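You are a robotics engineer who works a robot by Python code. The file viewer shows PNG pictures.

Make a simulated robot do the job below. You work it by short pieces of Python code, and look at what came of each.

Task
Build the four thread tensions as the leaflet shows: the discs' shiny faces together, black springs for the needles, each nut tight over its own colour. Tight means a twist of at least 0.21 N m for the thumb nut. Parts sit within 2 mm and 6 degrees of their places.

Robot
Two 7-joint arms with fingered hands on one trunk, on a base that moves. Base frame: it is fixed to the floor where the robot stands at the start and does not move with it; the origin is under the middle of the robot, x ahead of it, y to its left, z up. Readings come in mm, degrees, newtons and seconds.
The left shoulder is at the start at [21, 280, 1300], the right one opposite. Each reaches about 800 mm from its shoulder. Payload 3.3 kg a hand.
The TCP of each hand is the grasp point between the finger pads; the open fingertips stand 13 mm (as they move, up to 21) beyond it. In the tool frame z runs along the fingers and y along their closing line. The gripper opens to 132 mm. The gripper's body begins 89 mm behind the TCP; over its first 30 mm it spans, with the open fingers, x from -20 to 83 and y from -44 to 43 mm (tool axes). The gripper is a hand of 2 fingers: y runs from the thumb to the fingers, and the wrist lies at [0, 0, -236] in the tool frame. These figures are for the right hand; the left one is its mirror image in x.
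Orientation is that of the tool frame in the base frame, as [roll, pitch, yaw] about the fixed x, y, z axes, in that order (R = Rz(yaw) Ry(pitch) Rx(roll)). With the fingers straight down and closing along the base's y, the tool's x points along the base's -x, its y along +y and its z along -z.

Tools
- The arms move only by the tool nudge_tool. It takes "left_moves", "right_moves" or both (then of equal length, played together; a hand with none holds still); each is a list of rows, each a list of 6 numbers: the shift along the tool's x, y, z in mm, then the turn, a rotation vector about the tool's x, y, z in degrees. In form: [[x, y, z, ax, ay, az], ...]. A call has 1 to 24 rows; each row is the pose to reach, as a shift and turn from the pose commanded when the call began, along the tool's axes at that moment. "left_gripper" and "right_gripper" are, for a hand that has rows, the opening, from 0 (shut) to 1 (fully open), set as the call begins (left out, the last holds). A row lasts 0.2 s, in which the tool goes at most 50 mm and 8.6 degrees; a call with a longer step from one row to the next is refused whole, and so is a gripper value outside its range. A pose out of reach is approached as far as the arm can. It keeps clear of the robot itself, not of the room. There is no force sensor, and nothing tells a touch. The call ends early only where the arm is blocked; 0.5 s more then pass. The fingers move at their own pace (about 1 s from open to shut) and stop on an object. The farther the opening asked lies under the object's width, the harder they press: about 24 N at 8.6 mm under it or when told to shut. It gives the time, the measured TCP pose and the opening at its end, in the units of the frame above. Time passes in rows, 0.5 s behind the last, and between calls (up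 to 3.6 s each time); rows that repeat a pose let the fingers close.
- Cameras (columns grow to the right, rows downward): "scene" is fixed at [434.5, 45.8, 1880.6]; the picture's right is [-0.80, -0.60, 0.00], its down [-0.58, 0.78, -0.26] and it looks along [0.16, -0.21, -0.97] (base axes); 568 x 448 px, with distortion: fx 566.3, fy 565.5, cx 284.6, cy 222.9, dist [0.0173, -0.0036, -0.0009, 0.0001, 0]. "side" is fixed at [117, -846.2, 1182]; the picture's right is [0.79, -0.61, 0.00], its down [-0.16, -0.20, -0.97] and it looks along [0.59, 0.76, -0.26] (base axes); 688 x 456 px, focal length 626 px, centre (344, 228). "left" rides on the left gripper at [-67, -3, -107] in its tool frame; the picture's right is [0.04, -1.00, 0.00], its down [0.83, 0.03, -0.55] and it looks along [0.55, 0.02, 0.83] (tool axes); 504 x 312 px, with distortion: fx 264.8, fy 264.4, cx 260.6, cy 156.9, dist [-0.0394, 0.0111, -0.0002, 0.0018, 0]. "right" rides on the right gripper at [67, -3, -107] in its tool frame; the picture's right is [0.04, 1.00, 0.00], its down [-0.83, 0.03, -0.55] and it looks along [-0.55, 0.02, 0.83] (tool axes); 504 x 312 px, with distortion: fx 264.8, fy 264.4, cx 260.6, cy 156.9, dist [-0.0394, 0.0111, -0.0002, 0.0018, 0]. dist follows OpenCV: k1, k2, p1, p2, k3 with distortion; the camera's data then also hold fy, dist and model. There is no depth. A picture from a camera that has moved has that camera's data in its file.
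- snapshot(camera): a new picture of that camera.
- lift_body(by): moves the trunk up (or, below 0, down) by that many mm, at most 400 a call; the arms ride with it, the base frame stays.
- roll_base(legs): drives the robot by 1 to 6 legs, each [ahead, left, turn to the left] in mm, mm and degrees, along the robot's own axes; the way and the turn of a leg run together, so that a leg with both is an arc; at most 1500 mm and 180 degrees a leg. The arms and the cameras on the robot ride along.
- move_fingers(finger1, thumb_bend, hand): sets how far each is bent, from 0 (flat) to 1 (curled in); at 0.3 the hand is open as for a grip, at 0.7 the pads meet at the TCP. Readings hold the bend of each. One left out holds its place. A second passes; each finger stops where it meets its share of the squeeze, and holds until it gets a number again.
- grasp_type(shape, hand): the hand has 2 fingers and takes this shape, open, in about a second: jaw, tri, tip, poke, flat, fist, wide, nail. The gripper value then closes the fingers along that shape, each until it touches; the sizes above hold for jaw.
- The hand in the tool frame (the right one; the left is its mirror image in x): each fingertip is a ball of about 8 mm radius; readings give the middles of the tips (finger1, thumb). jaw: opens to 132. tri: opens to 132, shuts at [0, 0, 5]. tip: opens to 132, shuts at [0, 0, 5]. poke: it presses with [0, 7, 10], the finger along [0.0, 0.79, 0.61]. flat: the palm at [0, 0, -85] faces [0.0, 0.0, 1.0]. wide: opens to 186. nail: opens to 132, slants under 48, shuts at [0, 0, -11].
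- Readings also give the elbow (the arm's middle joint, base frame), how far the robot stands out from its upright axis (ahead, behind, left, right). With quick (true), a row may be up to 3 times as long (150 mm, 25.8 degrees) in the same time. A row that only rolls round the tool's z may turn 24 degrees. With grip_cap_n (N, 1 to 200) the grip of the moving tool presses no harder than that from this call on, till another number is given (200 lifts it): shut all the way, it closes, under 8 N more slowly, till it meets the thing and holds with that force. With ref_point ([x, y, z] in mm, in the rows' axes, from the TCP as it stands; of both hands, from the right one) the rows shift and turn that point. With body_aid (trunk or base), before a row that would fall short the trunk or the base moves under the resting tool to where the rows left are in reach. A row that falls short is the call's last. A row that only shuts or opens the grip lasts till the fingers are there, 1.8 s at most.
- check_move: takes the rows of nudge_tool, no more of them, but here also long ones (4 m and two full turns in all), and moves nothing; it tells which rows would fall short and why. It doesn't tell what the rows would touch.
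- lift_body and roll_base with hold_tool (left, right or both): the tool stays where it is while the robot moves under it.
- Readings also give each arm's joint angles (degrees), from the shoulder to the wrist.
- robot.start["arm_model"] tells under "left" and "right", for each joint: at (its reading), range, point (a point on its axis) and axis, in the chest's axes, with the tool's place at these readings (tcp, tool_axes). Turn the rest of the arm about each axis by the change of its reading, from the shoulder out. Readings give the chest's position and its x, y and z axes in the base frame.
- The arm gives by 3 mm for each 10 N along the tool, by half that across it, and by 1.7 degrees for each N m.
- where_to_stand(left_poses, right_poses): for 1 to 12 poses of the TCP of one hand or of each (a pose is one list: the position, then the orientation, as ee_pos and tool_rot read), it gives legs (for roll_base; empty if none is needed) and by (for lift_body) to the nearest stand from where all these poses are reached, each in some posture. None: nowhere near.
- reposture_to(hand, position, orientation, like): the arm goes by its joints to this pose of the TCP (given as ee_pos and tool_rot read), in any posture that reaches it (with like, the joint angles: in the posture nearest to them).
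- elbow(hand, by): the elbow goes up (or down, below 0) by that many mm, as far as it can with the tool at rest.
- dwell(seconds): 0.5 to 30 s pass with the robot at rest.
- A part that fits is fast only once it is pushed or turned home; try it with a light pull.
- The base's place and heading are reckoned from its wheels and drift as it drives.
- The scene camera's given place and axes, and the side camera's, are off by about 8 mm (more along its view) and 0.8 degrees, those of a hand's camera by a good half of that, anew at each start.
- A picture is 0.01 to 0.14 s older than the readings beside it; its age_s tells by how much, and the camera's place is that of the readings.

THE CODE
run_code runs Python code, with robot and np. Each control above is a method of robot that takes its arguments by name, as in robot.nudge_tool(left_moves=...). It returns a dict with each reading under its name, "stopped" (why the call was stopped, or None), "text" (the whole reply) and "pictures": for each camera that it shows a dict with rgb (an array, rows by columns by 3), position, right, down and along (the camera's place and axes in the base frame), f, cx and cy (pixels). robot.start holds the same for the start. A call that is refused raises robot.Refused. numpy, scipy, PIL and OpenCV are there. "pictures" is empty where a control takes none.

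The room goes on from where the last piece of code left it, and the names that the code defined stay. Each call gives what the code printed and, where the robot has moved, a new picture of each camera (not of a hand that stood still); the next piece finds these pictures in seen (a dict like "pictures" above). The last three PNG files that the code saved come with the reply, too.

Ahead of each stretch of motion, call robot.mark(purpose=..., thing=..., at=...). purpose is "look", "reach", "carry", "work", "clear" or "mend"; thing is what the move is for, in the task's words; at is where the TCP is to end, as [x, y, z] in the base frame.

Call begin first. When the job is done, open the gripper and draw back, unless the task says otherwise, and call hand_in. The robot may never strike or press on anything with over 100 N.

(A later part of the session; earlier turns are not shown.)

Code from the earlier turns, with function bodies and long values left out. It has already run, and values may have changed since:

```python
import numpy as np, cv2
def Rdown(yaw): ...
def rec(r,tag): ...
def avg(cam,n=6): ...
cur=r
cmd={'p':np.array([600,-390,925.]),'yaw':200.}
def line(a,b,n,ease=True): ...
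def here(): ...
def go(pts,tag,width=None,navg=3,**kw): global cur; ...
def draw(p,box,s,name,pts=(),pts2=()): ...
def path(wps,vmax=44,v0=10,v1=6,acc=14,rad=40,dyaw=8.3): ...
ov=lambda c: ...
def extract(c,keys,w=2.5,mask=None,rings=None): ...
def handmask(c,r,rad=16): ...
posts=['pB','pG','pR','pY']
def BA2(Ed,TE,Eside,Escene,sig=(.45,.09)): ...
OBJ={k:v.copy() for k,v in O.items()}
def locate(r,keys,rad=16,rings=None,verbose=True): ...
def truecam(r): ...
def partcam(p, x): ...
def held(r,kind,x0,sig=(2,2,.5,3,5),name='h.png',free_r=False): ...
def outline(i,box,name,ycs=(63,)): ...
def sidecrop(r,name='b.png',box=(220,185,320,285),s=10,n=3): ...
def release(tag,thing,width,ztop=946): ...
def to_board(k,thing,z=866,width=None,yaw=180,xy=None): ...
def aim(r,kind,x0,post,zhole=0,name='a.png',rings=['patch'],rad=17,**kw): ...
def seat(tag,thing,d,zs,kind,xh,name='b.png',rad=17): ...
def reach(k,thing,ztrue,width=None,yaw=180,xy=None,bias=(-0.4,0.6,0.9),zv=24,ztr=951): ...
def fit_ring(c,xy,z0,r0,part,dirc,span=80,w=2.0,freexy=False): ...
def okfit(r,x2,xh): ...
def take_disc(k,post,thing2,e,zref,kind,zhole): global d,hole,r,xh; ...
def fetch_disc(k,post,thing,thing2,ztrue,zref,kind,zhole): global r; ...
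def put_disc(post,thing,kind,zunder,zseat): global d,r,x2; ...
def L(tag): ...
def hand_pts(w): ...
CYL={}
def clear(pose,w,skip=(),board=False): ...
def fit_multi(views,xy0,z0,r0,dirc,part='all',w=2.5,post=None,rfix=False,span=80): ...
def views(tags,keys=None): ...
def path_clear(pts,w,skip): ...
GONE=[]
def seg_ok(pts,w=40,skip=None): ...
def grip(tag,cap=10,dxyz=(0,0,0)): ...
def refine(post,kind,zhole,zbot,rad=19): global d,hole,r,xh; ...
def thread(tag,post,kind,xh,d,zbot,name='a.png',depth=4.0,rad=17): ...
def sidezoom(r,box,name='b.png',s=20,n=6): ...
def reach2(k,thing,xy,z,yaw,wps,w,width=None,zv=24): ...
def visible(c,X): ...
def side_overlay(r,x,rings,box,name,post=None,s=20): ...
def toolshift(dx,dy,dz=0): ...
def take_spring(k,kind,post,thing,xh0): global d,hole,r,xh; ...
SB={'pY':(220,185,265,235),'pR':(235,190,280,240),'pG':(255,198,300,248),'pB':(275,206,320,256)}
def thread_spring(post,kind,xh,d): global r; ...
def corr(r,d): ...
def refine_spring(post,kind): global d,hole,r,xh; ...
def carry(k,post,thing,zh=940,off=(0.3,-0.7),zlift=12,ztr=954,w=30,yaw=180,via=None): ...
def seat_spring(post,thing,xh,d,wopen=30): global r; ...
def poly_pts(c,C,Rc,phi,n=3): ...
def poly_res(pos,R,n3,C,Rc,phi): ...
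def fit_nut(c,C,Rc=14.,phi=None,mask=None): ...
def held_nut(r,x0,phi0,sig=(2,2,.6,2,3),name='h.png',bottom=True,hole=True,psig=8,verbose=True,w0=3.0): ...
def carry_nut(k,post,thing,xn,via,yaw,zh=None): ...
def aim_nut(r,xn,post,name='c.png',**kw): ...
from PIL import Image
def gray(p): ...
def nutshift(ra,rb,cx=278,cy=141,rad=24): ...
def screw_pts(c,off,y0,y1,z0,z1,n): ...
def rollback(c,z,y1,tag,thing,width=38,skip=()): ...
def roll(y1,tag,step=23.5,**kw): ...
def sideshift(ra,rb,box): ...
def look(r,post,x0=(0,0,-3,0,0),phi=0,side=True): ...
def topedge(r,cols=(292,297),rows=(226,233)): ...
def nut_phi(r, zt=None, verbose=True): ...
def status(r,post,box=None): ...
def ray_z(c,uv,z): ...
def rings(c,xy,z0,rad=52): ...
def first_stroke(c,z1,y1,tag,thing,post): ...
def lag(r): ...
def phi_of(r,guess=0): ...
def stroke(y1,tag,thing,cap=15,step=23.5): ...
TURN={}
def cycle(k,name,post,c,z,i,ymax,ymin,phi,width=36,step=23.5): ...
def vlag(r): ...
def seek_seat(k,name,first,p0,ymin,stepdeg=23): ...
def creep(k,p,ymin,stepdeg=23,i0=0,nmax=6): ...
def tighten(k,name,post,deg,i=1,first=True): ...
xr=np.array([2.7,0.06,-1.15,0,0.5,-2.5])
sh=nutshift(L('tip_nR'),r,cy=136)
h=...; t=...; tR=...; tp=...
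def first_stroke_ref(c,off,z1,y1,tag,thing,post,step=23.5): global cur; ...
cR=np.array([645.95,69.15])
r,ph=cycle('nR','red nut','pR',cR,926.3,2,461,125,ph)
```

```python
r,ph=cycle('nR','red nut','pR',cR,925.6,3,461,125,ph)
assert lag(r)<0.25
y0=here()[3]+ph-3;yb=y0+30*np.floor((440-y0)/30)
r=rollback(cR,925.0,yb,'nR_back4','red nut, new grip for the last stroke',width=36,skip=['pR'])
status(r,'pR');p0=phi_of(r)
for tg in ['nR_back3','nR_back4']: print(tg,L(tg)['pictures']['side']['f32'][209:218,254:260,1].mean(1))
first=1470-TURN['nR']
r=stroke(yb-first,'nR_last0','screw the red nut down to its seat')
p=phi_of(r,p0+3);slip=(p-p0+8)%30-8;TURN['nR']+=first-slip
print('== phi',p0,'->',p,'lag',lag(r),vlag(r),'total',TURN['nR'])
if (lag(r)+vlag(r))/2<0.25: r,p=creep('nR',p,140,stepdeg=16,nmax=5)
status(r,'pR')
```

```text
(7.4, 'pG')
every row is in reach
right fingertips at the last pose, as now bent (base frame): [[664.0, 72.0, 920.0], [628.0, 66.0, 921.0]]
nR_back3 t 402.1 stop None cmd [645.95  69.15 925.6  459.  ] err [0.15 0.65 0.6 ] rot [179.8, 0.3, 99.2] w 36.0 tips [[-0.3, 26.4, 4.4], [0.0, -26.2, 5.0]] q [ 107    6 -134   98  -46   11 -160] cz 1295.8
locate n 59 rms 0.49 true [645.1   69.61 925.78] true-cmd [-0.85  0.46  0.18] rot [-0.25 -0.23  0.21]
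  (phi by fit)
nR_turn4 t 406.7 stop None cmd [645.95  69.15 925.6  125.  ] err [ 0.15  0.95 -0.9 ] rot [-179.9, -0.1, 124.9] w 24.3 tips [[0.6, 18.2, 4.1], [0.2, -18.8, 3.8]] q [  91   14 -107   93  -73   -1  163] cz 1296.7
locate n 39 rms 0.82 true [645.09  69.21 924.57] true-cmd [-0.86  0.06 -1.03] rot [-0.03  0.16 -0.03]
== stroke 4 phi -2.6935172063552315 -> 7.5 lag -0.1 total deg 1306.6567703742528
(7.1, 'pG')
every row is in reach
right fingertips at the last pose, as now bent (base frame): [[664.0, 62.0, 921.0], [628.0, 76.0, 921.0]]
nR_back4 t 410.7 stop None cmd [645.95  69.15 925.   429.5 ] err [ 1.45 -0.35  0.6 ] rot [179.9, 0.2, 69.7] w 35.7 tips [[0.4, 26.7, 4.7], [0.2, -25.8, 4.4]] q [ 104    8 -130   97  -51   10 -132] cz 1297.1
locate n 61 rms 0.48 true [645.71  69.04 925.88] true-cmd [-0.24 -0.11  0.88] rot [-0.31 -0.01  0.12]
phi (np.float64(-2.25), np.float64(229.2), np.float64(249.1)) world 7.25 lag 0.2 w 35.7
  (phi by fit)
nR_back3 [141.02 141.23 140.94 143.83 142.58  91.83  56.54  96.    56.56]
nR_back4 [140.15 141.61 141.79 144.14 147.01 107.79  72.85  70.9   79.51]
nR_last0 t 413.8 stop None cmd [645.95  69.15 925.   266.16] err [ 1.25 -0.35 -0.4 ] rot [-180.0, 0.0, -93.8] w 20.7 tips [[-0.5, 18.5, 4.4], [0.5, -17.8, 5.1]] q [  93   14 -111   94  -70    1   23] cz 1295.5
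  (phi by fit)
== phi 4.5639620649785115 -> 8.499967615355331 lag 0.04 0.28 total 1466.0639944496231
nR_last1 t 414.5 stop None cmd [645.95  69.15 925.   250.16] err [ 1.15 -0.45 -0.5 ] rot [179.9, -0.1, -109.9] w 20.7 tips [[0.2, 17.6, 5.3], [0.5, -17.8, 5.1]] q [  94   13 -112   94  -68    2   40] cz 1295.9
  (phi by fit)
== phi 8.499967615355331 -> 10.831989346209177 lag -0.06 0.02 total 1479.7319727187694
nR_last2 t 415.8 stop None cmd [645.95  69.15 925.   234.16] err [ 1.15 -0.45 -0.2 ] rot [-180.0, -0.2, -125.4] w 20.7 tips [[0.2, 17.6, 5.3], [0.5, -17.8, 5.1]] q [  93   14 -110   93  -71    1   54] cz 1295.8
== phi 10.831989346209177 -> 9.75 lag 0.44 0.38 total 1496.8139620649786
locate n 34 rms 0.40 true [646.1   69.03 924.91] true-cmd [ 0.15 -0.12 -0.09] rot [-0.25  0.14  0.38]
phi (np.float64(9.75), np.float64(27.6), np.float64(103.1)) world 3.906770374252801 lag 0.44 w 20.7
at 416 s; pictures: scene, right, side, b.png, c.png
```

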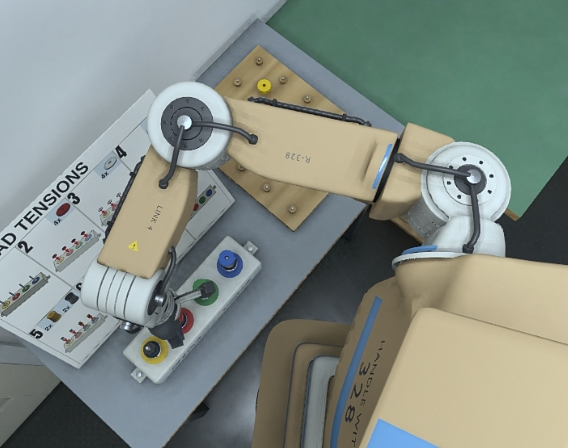

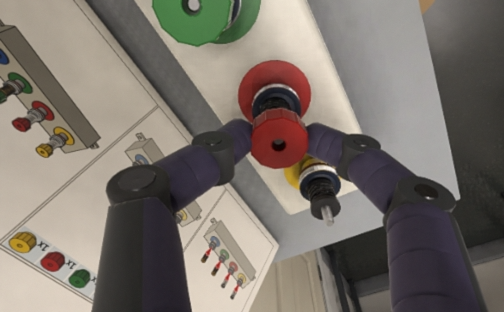

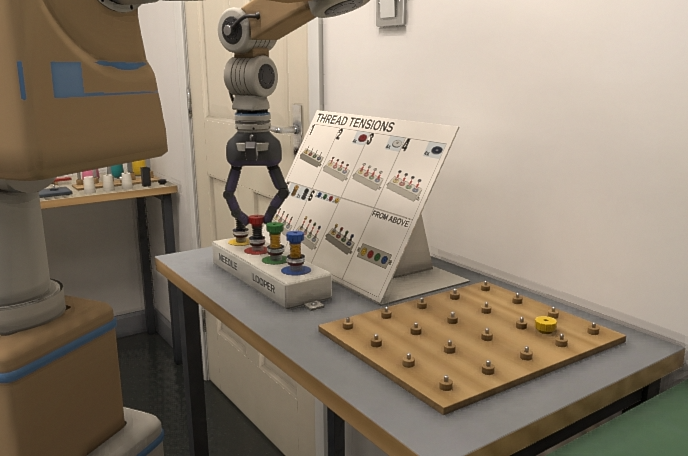

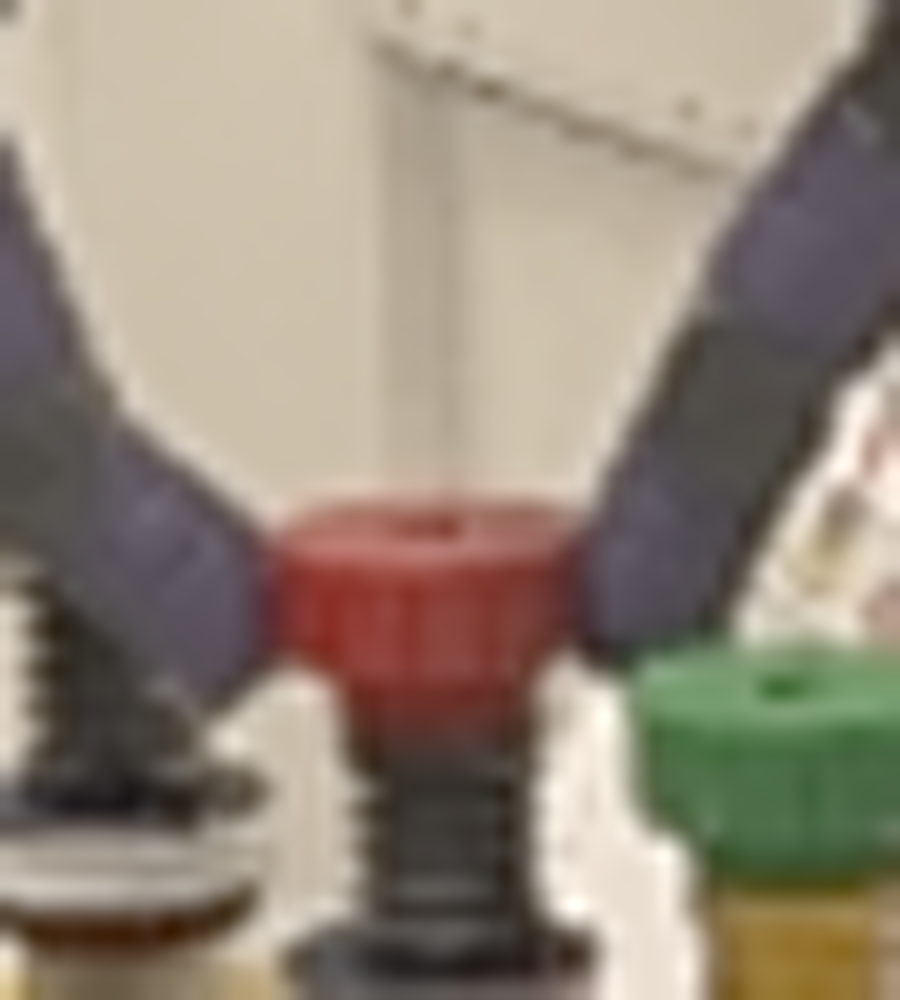

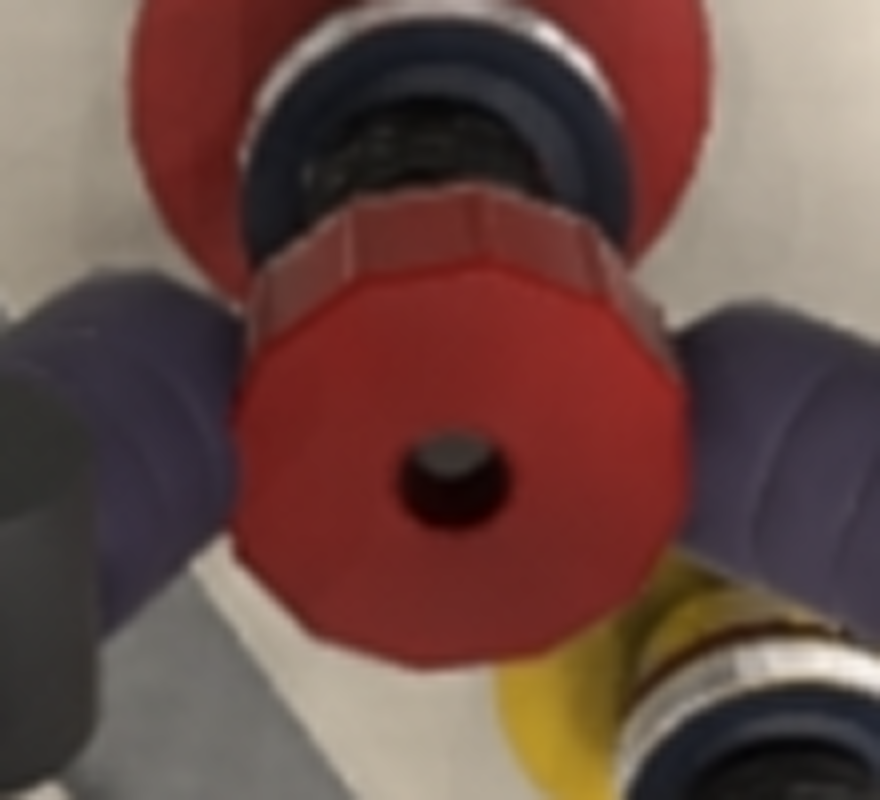

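```python
for i in range(1,5):
    r=tighten('nR','red nut','pR',7 if i==1 else 6,i,first=(i==1))
    m_=(lag(r)+vlag(r))/2;print('== mean lag',m_)
    if m_>0.68: break
```

```text
nR_tight1 t 417.3 stop None cmd [645.95  69.15 925.   227.16] err [ 1.05 -0.45 -0.4 ] rot [-179.9, -0.2, -132.5] w 20.6 tips [[0.2, 17.6, 5.3], [0.5, -17.8, 5.1]] q [  94   13 -112   93  -69    2   62] cz 1298.7
locate n 36 rms 0.37 true [645.98  68.93 925.15] true-cmd [ 0.03 -0.22  0.15] rot [-0.23  0.04  0.31]
phi (np.float64(11.75), np.float64(17.0), np.float64(87.4)) world 28.9067703742528 lag 0.34 w 20.6
== mean lag 0.325
nR_tight2 t 417.9 stop None cmd [645.95  69.15 925.   221.16] err [ 1.05 -0.55 -0.4 ] rot [-179.7, 0.1, -138.3] w 20.6 tips [[0.2, 17.6, 5.3], [0.5, -17.8, 5.1]] q [  93   14 -111   94  -70    1   68] cz 1298.5
locate n 37 rms 0.42 true [645.98  68.92 924.92] true-cmd [ 0.03 -0.23 -0.08] rot [-0.13 -0.23  0.49]
phi (np.float64(13.0), np.float64(18.8), np.float64(79.4)) world 24.1567703742528 lag 0.54 w 20.6
== mean lag 0.515
nR_tight3 t 418.8 stop None cmd [645.95  69.15 925.   215.16] err [ 1.15 -0.55 -0.3 ] rot [179.9, -0.2, -144.4] w 20.6 tips [[0.2, 17.6, 5.3], [0.5, -17.8, 5.1]] q [  92   14 -110   93  -70    1   73] cz 1298.5
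locate n 43 rms 0.46 true [646.14  68.78 925.11] true-cmd [ 0.19 -0.37  0.11] rot [-0.01  0.24  0.39]
phi (np.float64(12.25), np.float64(19.4), np.float64(94.9)) world 17.4067703742528 lag 0.44 w 20.6
== mean lag 0.41500000000000004
nR_tight4 t 419.7 stop None cmd [645.95  69.15 925.   209.16] err [ 0.95 -0.45 -0.4 ] rot [-179.9, 0.1, -150.5] w 20.6 tips [[0.2, 17.6, 5.3], [0.5, -17.8, 5.1]] q [  92   14 -109   93  -72    0   79] cz 1298.6
locate n 55 rms 0.51 true [645.92  68.85 924.85] true-cmd [-0.03 -0.3  -0.15] rot [ 0.01 -0.09  0.32]
phi (np.float64(13.0), np.float64(26.0), np.float64(94.7)) world 12.156770374252801 lag 0.34 w 20.6
== mean lag 0.33
at 420 s; pictures: scene, right, side, b.png, c.png
```

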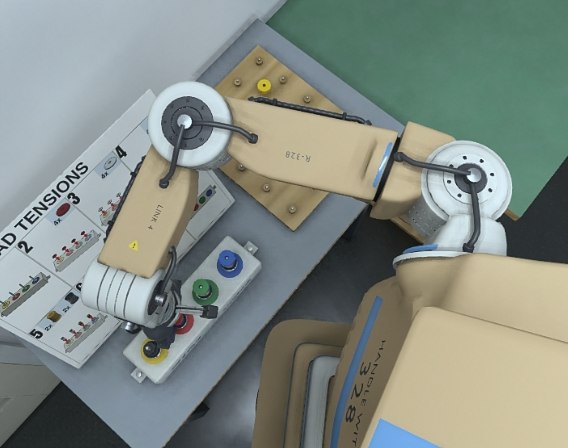

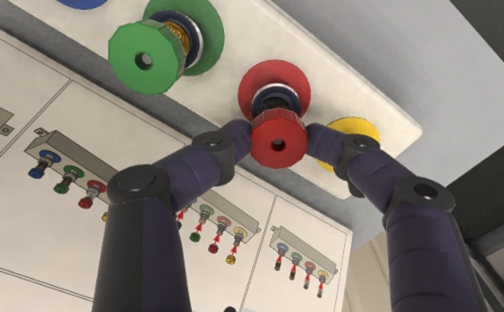

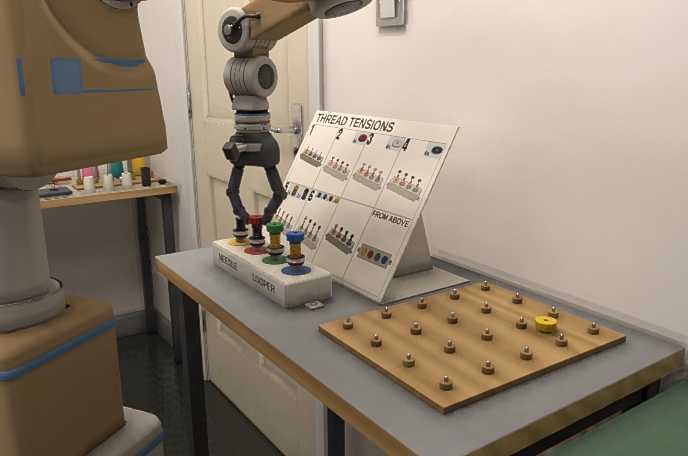

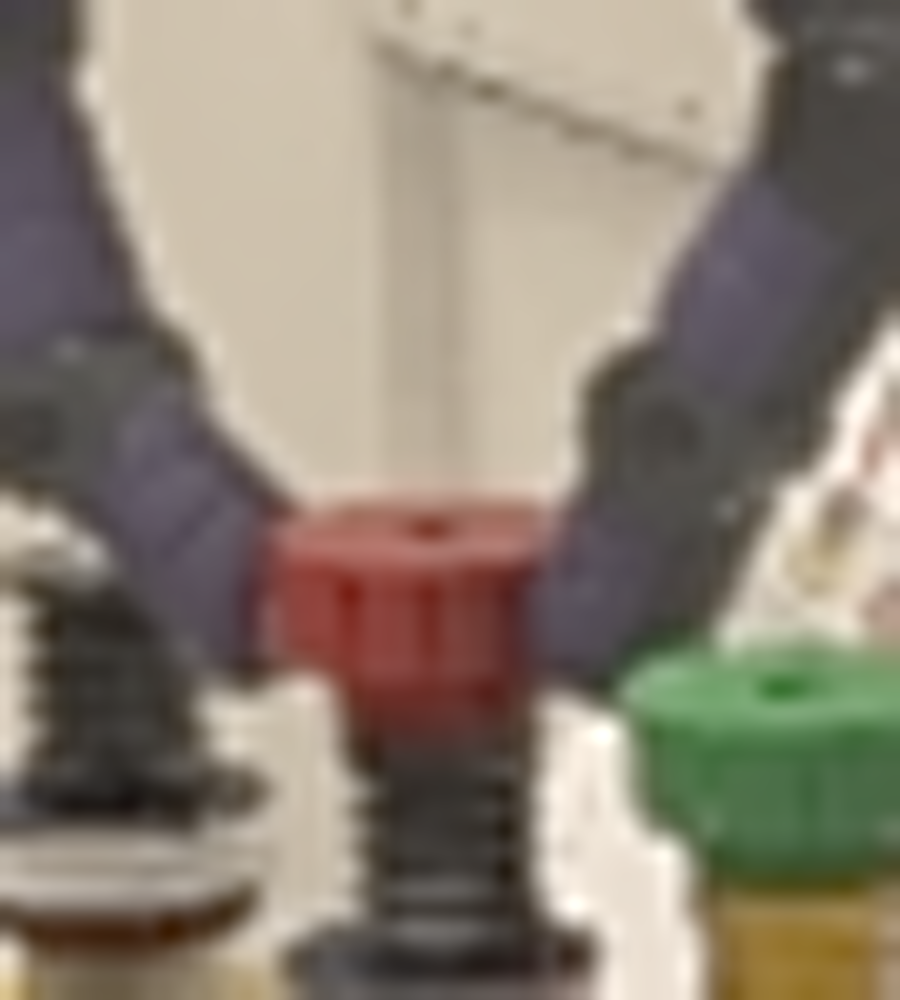

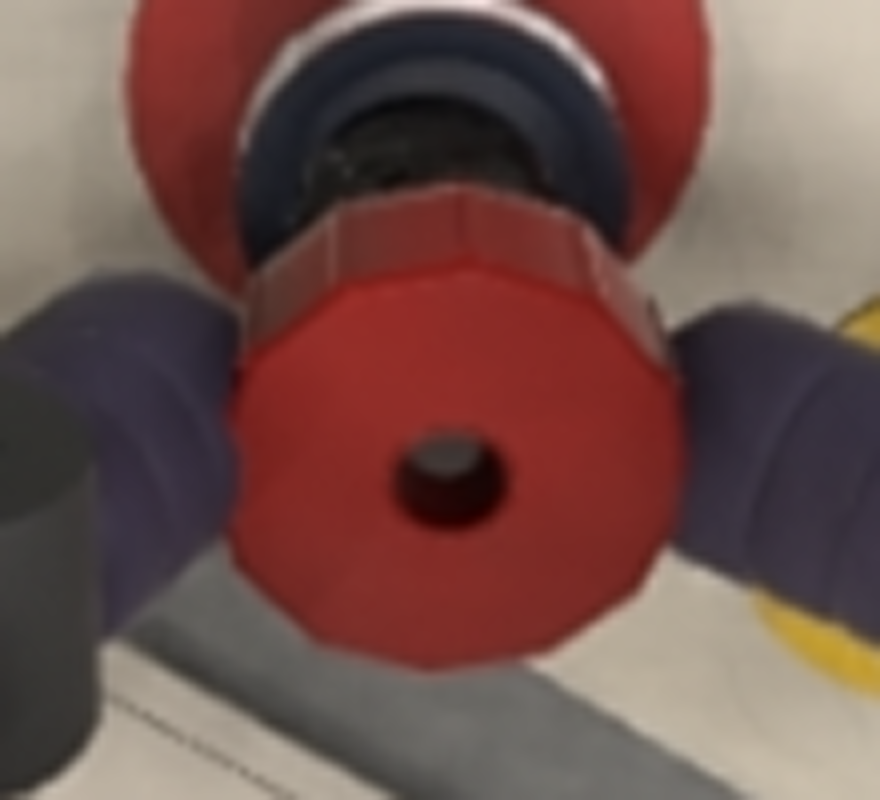

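```python
for i in range(5,9):
    r=tighten('nR','red nut','pR',8,i,first=False)
    m_=(lag(r)+vlag(r))/2;print('== mean lag',m_)
    if m_>0.72: break
```

```text
nR_tight5 t 420.8 stop None cmd [645.95  69.15 925.   201.16] err [ 0.95 -0.55 -0.4 ] rot [-180.0, -0.2, -158.5] w 20.6 tips [[-0.3, 17.3, 3.7], [0.5, -17.8, 5.1]] q [  95   14 -112   94  -68    3   89] cz 1292.5
locate n 70 rms 0.67 true [645.96  68.7  924.84] true-cmd [ 0.01 -0.45 -0.16] rot [0.03 0.25 0.36]
phi (np.float64(14.75), np.float64(27.7), np.float64(91.5)) world 5.906770374252801 lag 0.34 w 20.6
== mean lag 0.35
nR_tight6 t 421.7 stop None cmd [645.95  69.15 925.   193.16] err [ 0.95 -0.55 -0.4 ] rot [-179.8, 0.0, -166.4] w 20.6 tips [[-0.3, 17.3, 3.7], [0.5, -17.8, 5.1]] q [  94   14 -111   94  -70    2   96] cz 1292.5
locate n 78 rms 0.70 true [645.95  68.57 924.83] true-cmd [-0.   -0.58 -0.17] rot [-0.05  0.01  0.51]
phi (np.float64(6.5), np.float64(185.1), np.float64(236.1)) world 19.6567703742528 lag 0.44 w 20.6
== mean lag 0.475
nR_tight7 t 422.5 stop None cmd [645.95  69.15 925.   185.16] err [ 0.95 -0.55 -0.4 ] rot [-179.8, 0.2, -173.9] w 20.6 tips [[-0.3, 17.3, 3.7], [0.5, -17.8, 5.1]] q [  93   14 -110   94  -71    1  104] cz 1292.5
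locate n 91 rms 0.65 true [645.99  68.67 924.84] true-cmd [ 0.04 -0.48 -0.16] rot [-0.09 -0.19  0.88]
phi (np.float64(8.0), np.float64(175.8), np.float64(198.5)) world 13.156770374252801 lag 0.94 w 20.6
== mean lag 0.9099999999999999
at 422 s; pictures: scene, right, side, b.png, c.png
```

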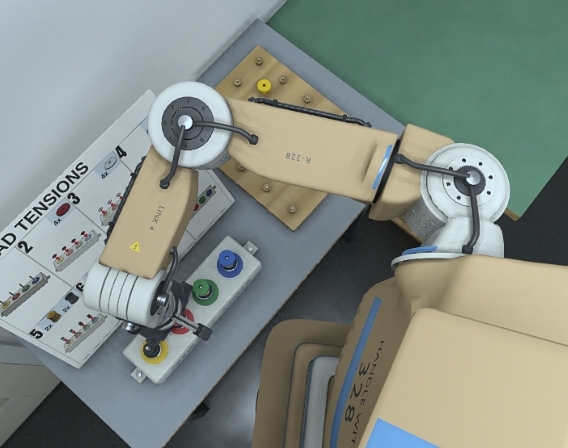

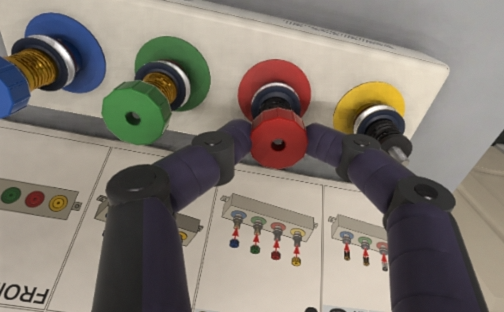

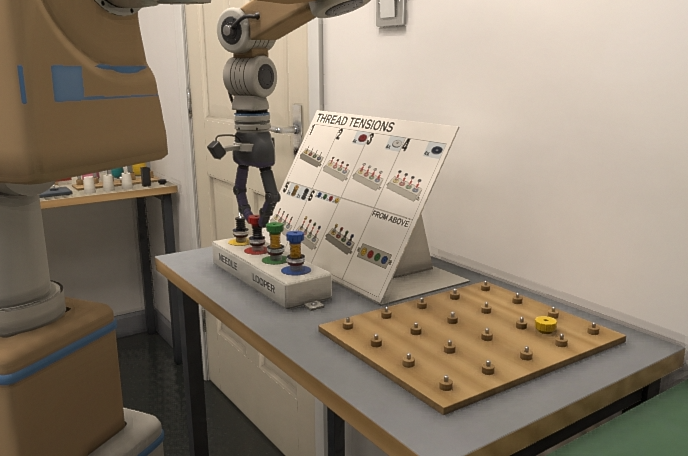

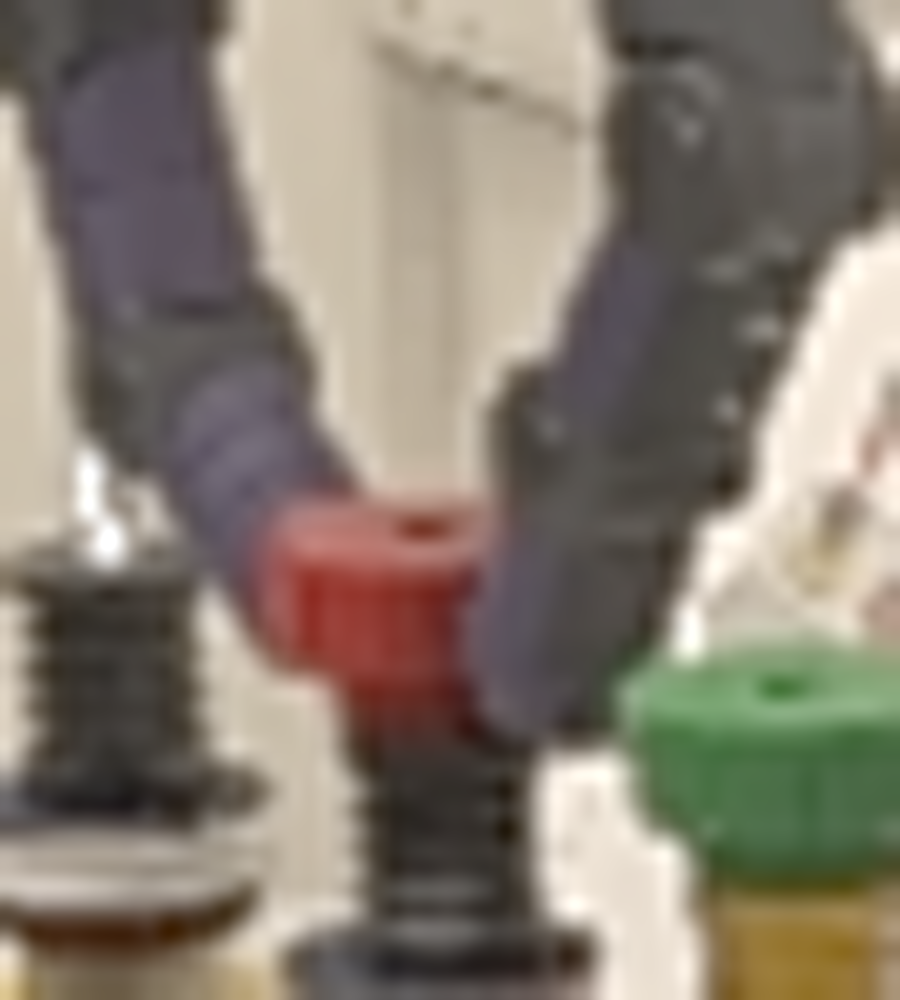

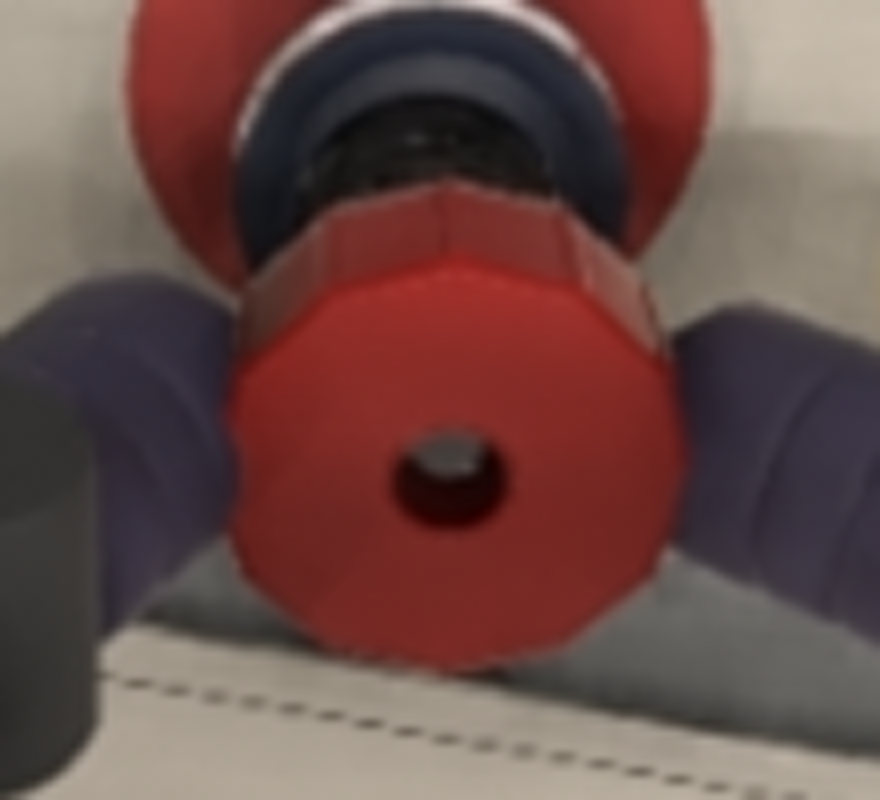

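```python
CYL['pR']=(OBJ['pR'],14.5,927.6)
r=release('rel_nR','red nut',36,ztop=949)
print('free lag',lag(r),vlag(r))
cG=np.array([641.85,3.3])
pts=path([[cR[0]-0.5,cR[1]-12,953,192],[cG[0]+0.5,cG[1]+10,953,218],[cG[0],cG[1],944,222.2]],v0=10,v1=12,rad=12)+[np.r_[cG,z,222.2] for z in (935,928,924.8)]
seg_ok(pts,37,['pG'])
print([clear(p,37,GONE) for p in pts])
robot.mark(purpose='reach',thing='green nut, to check that it is tight',at=[cG[0],cG[1],924.8])
r=go(pts,'nG_again',navg=6)
status(r,'pG')
```

```text
rel_nR t 424.4 stop None cmd [645.95  69.15 949.   185.16] err [0.95 0.75 0.5 ] rot [-179.9, 0.2, -174.8] w 36.8 tips [[0.1, 26.3, 5.4], [-0.1, -26.1, 4.1]] q [  97   14 -111   96  -71    4  106] cz 1296.7
free lag 0.04 0.09
clearance (9.6, 'pR', (np.float64(645.0), np.float64(57.0), np.float64(952.0), np.float64(192.0)))
[(11.6, 'pR'), (10.4, 'pR'), (10.0, 'pR'), (10.1, 'pG'), (10.1, 'pG'), (10.5, 'pG'), (9.8, 'pG'), (8.4, 'pG'), (4.1, 'pG'), (3.9, 'pG'), (3.9, 'pG')]
nG_again t 427.1 stop None cmd [641.85   3.3  924.8  222.2 ] err [-0.55 -1.1  -0.8 ] rot [180.0, 0.0, -137.8] w 36.8 tips [[0.1, 26.3, 5.4], [-0.1, -26.1, 4.1]] q [  99   24 -119  111  -64   -1   72] cz 1294.1
locate n 37 rms 0.47 true [641.37   3.25 924.75] true-cmd [-0.48 -0.05 -0.05] rot [ 0.03  0.03 -0.14]
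phi (np.float64(-2.75), np.float64(16.4), np.float64(76.8)) world 9.449999999999989 lag 0.0 w 36.8
at 427 s; pictures: scene, right, side, b.png, c.png
```

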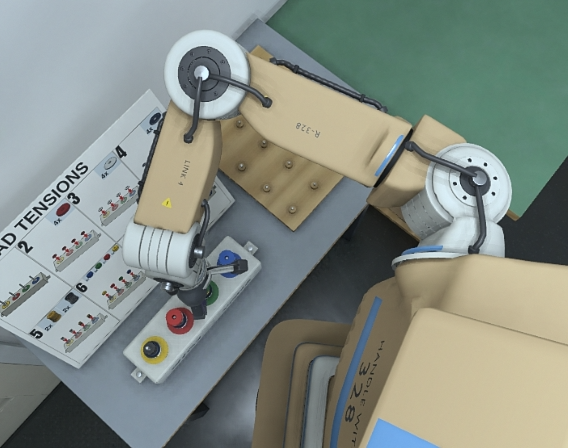

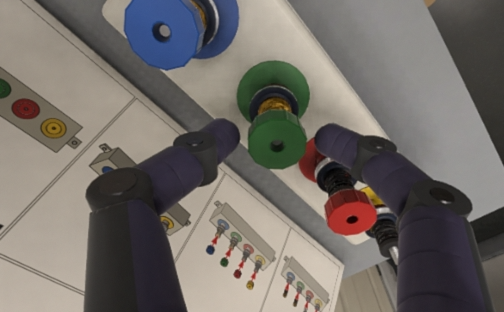

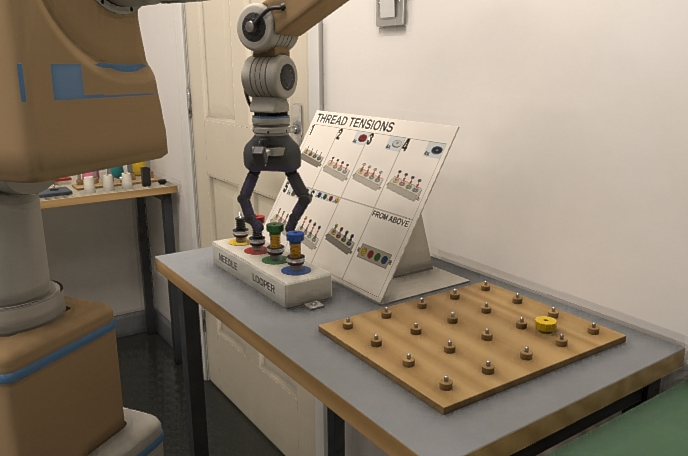

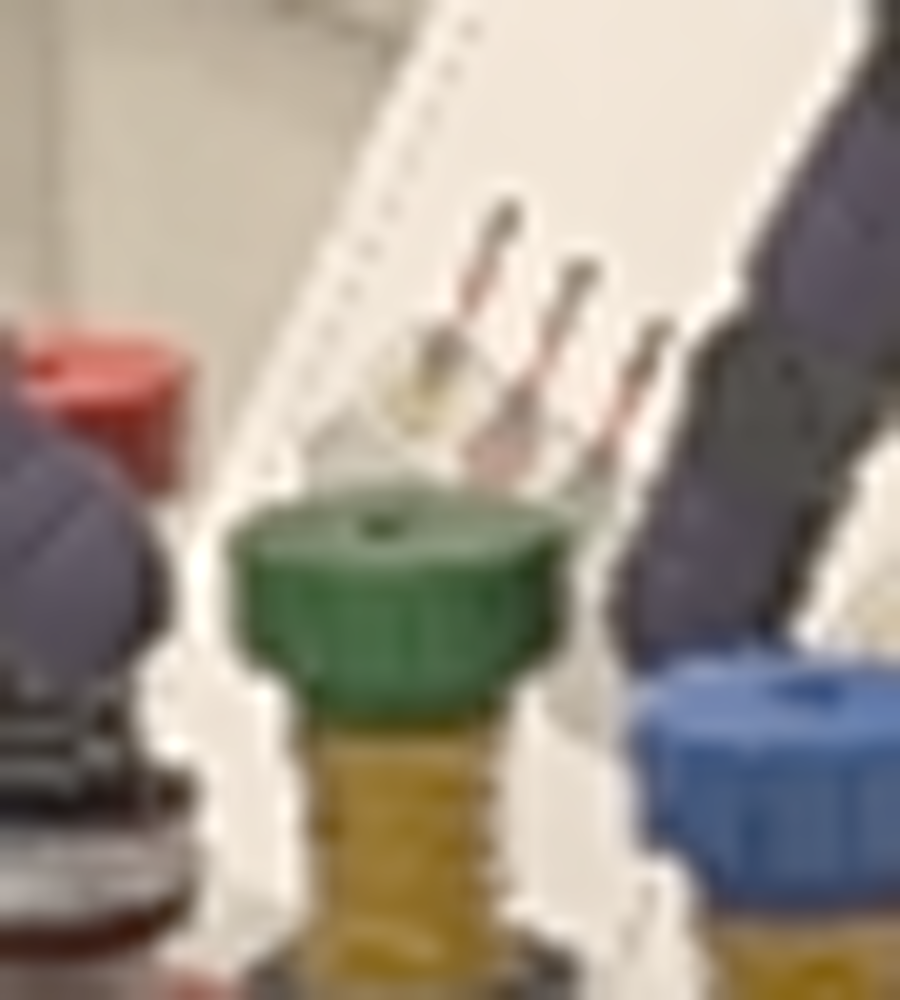

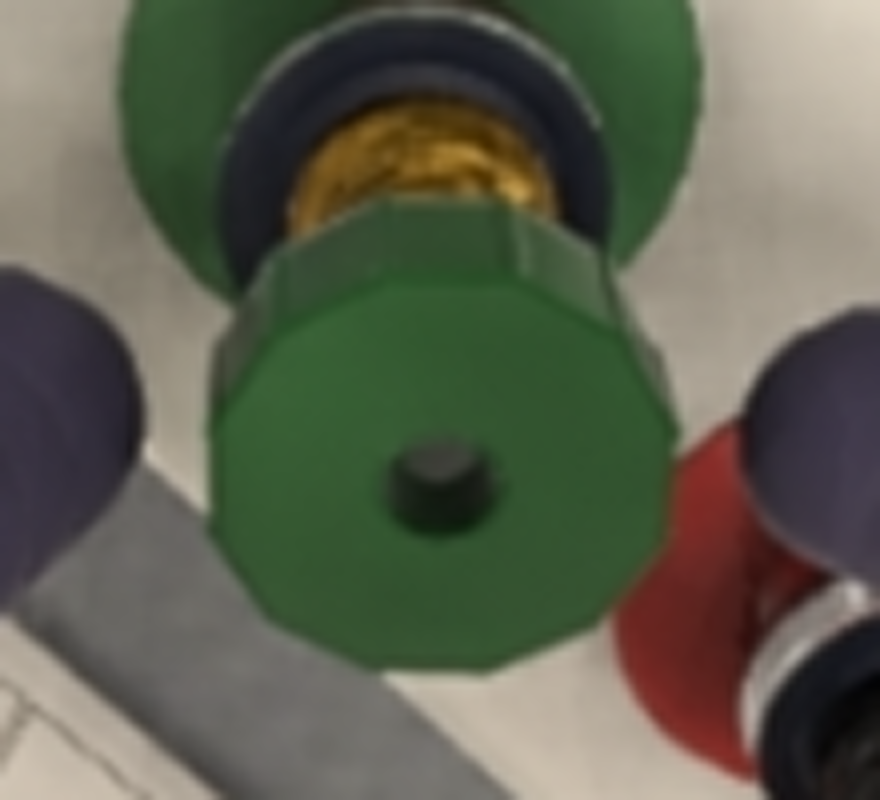

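```python
h=here()
robot.mark(purpose='work',thing='tighten the green nut',at=list(h[:3]))
pts=[h.copy()]*3+[np.r_[h[:3],h[3]-q] for q in (2,4,6)]
r=go(pts,'nG_tight3',navg=6,width=0,grip_cap_n=200);status(r,'pG')
m_=(lag(r)+vlag(r))/2;print('== mean lag',m_)
i=3
while m_<0.85 and i<8:
    i+=1;r=tighten('nG','green nut','pG',6,i,first=False)
    m_=(lag(r)+vlag(r))/2;print('== mean lag',m_)
```

```text
nG_tight3 t 429.0 stop None cmd [641.85   3.3  924.8  216.2 ] err [ 0.75 -0.4  -0.8 ] rot [-179.9, -0.1, -143.9] w 24.0 tips [[0.5, 16.5, 3.7], [-0.5, -18.7, 3.9]] q [  98   24 -118  110  -64   -2   78] cz 1294.0
locate n 43 rms 0.44 true [641.61   3.03 924.31] true-cmd [-0.24 -0.27 -0.49] rot [-0.17  0.05 -0.17]
phi (np.float64(5.5), np.float64(13.5), np.float64(94.9)) world 11.699999999999989 lag -0.1 w 24.0
== mean lag -0.135
nG_tight4 t 429.7 stop None cmd [641.85   3.3  924.8  210.2 ] err [ 0.95  0.1  -0.7 ] rot [-179.9, 0.3, -149.6] w 23.4 tips [[0.5, 16.5, 3.7], [-0.5, -18.7, 3.9]] q [  98   24 -117  110  -65   -2   84] cz 1294.0
locate n 58 rms 0.48 true [641.64   3.4  924.44] true-cmd [-0.21  0.1  -0.36] rot [ 0.1  -0.28  0.14]
phi (np.float64(9.75), np.float64(21.7), np.float64(97.4)) world 9.949999999999989 lag 0.2 w 23.4
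== mean lag 0.17
nG_tight5 t 430.6 stop None cmd [641.85   3.3  924.8  204.2 ] err [ 1.05  0.   -0.6 ] rot [-179.8, 0.1, -155.6] w 23.3 tips [[0.5, 16.5, 3.7], [-0.5, -18.7, 3.9]] q [  98   25 -116  110  -66   -2   89] cz 1294.0
locate n 66 rms 0.43 true [641.77   3.4  924.44] true-cmd [-0.08  0.1  -0.36] rot [-0.01 -0.15  0.14]
phi (np.float64(-14.0), np.float64(24.2), np.float64(92.2)) world 10.199999999999989 lag 0.2 w 23.3
== mean lag 0.17
nG_tight6 t 431.3 stop None cmd [641.85   3.3  924.8  198.2 ] err [ 0.85  0.   -0.6 ] rot [-179.9, 0.0, -161.2] w 23.4 tips [[0.3, 17.0, 4.7], [0.1, -18.6, 4.2]] q [  97   25 -116  110  -67   -2   95] cz 1294.0
locate n 74 rms 0.53 true [641.51   3.3  924.51] true-cmd [-0.34  0.   -0.29] rot [-0.07 -0.01  0.41]
phi (np.float64(-9.5), np.float64(87.4), np.float64(186.3)) world 8.699999999999989 lag 0.6 w 23.4
== mean lag 0.505
nG_tight7 t 432.1 stop None cmd [641.85   3.3  924.8  192.2 ] err [ 0.85  0.1  -0.5 ] rot [-179.7, -0.3, -167.3] w 23.4 tips [[0.3, 17.0, 4.7], [0.0, -19.5, 4.5]] q [  96   25 -115  110  -67   -2  100] cz 1294.0
locate n 81 rms 0.71 true [641.56   3.41 924.67] true-cmd [-0.29  0.11 -0.13] rot [-0.22  0.18  0.51]
phi (np.float64(8.75), np.float64(172.8), np.float64(222.5)) world 20.94999999999999 lag 0.5 w 23.4
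== mean lag 0.505
nG_tight8 t 432.7 stop None cmd [641.85   3.3  924.8  186.2 ] err [ 0.65 -0.1  -0.4 ] rot [180.0, -0.1, -173.3] w 23.5 tips [[0.3, 17.0, 4.7], [0.0, -19.5, 4.5]] q [  96   25 -114  110  -68   -3  106] cz 1294.0
locate n 84 rms 0.73 true [641.41   3.35 924.75] true-cmd [-0.44  0.05 -0.05] rot [-0.11  0.07  0.53]
phi (np.float64(6.0), np.float64(161.9), np.float64(173.0)) world 12.199999999999989 lag 0.5 w 23.5
== mean lag 0.515
at 433 s; pictures: scene, right, side, b.png, c.png
```

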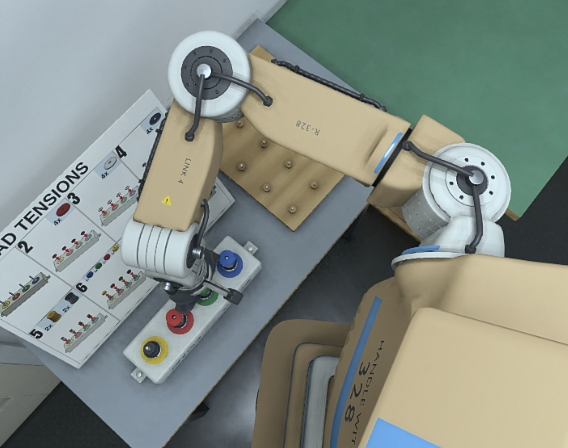

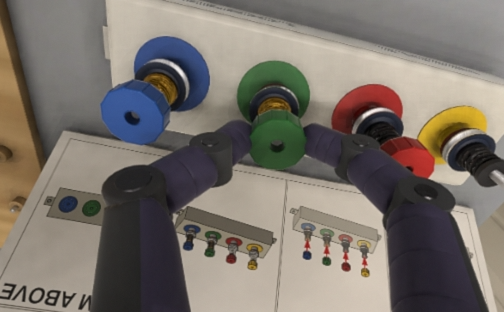

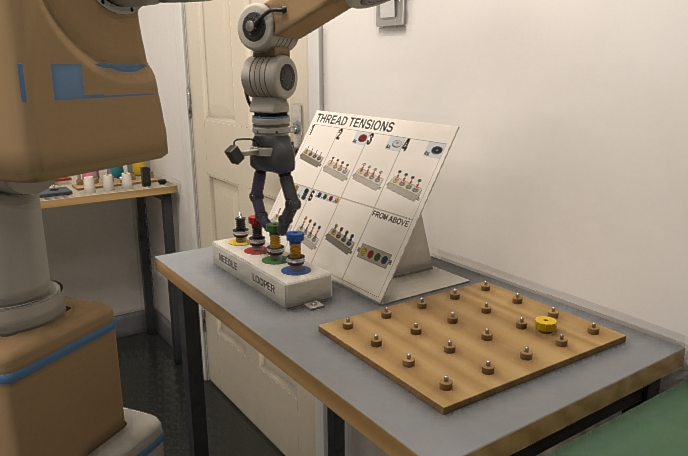

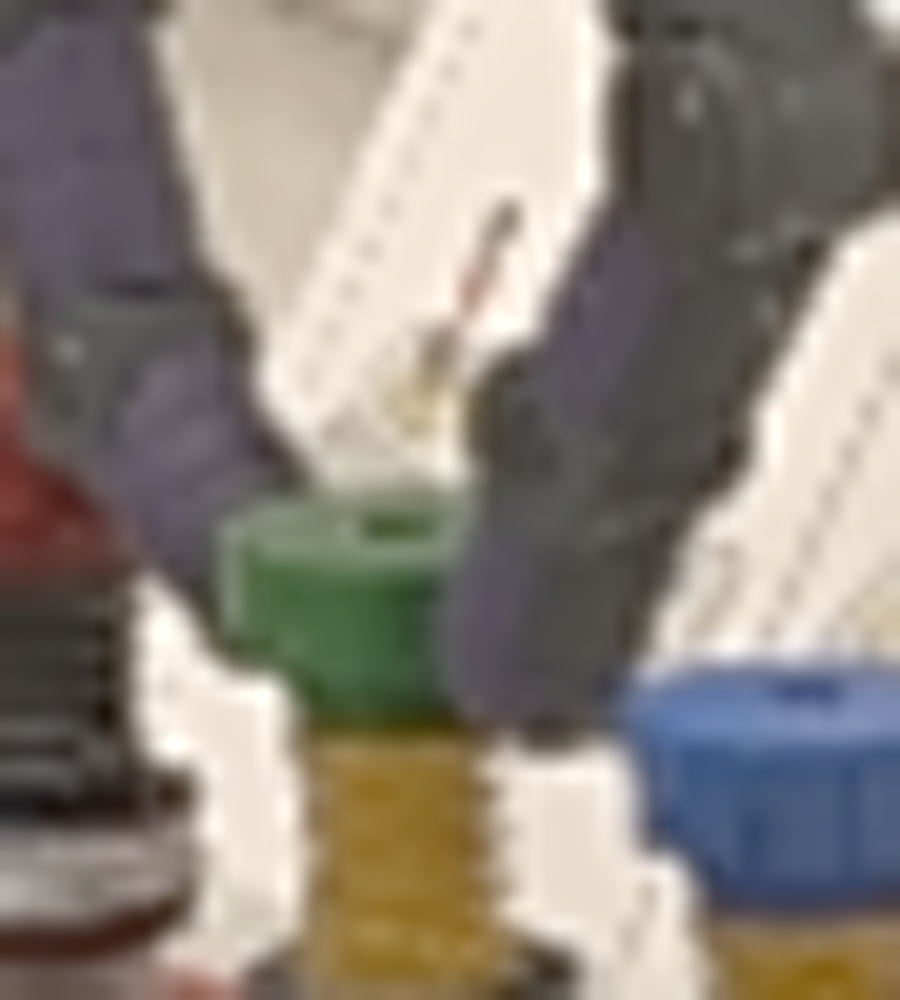

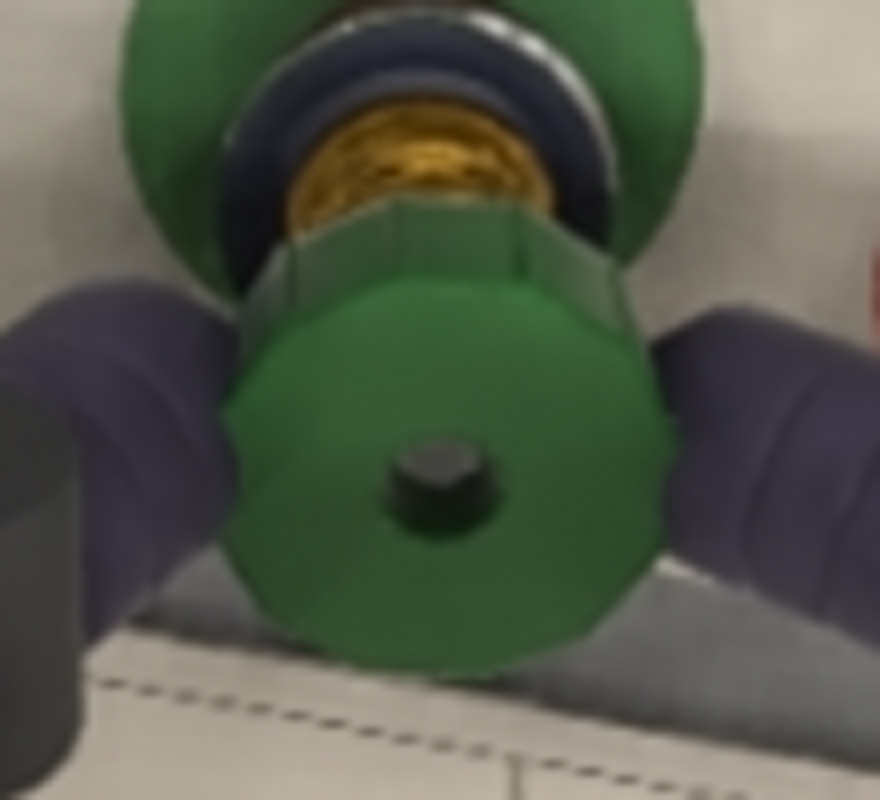

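```python
r=tighten('nG','green nut','pG',9,9,first=False)
print('== mean lag',(lag(r)+vlag(r))/2)
ims=[L('nG_tight%d'%i)['pictures']['right']['rgb'][100:180,240:320] for i in (2,5,6,7,8,9)]
Image.fromarray(np.vstack([np.hstack(ims[:3]),np.hstack(ims[3:])])).resize((1440,960),Image.BICUBIC).point(lambda v:min(255,int(v*1.8))).save('a.png')
```

```text
nG_tight9 t 433.7 stop None cmd [641.85   3.3  924.8  177.2 ] err [ 0.75  0.   -0.3 ] rot [179.9, 0.1, 177.9] w 23.5 tips [[0.2, 17.8, 4.0], [0.0, -19.5, 4.5]] q [  95   25 -114  110  -68   -4  115] cz 1298.1
locate n 88 rms 0.78 true [641.49   3.13 924.74] true-cmd [-0.36 -0.17 -0.06] rot [ 0.14 -0.14  0.66]
phi (np.float64(1.25), np.float64(112.9), np.float64(130.8)) world 28.44999999999999 lag 0.7 w 23.5
== mean lag 0.6799999999999999
at 434 s; pictures: scene, right, side, b.png, c.png, a.png
```

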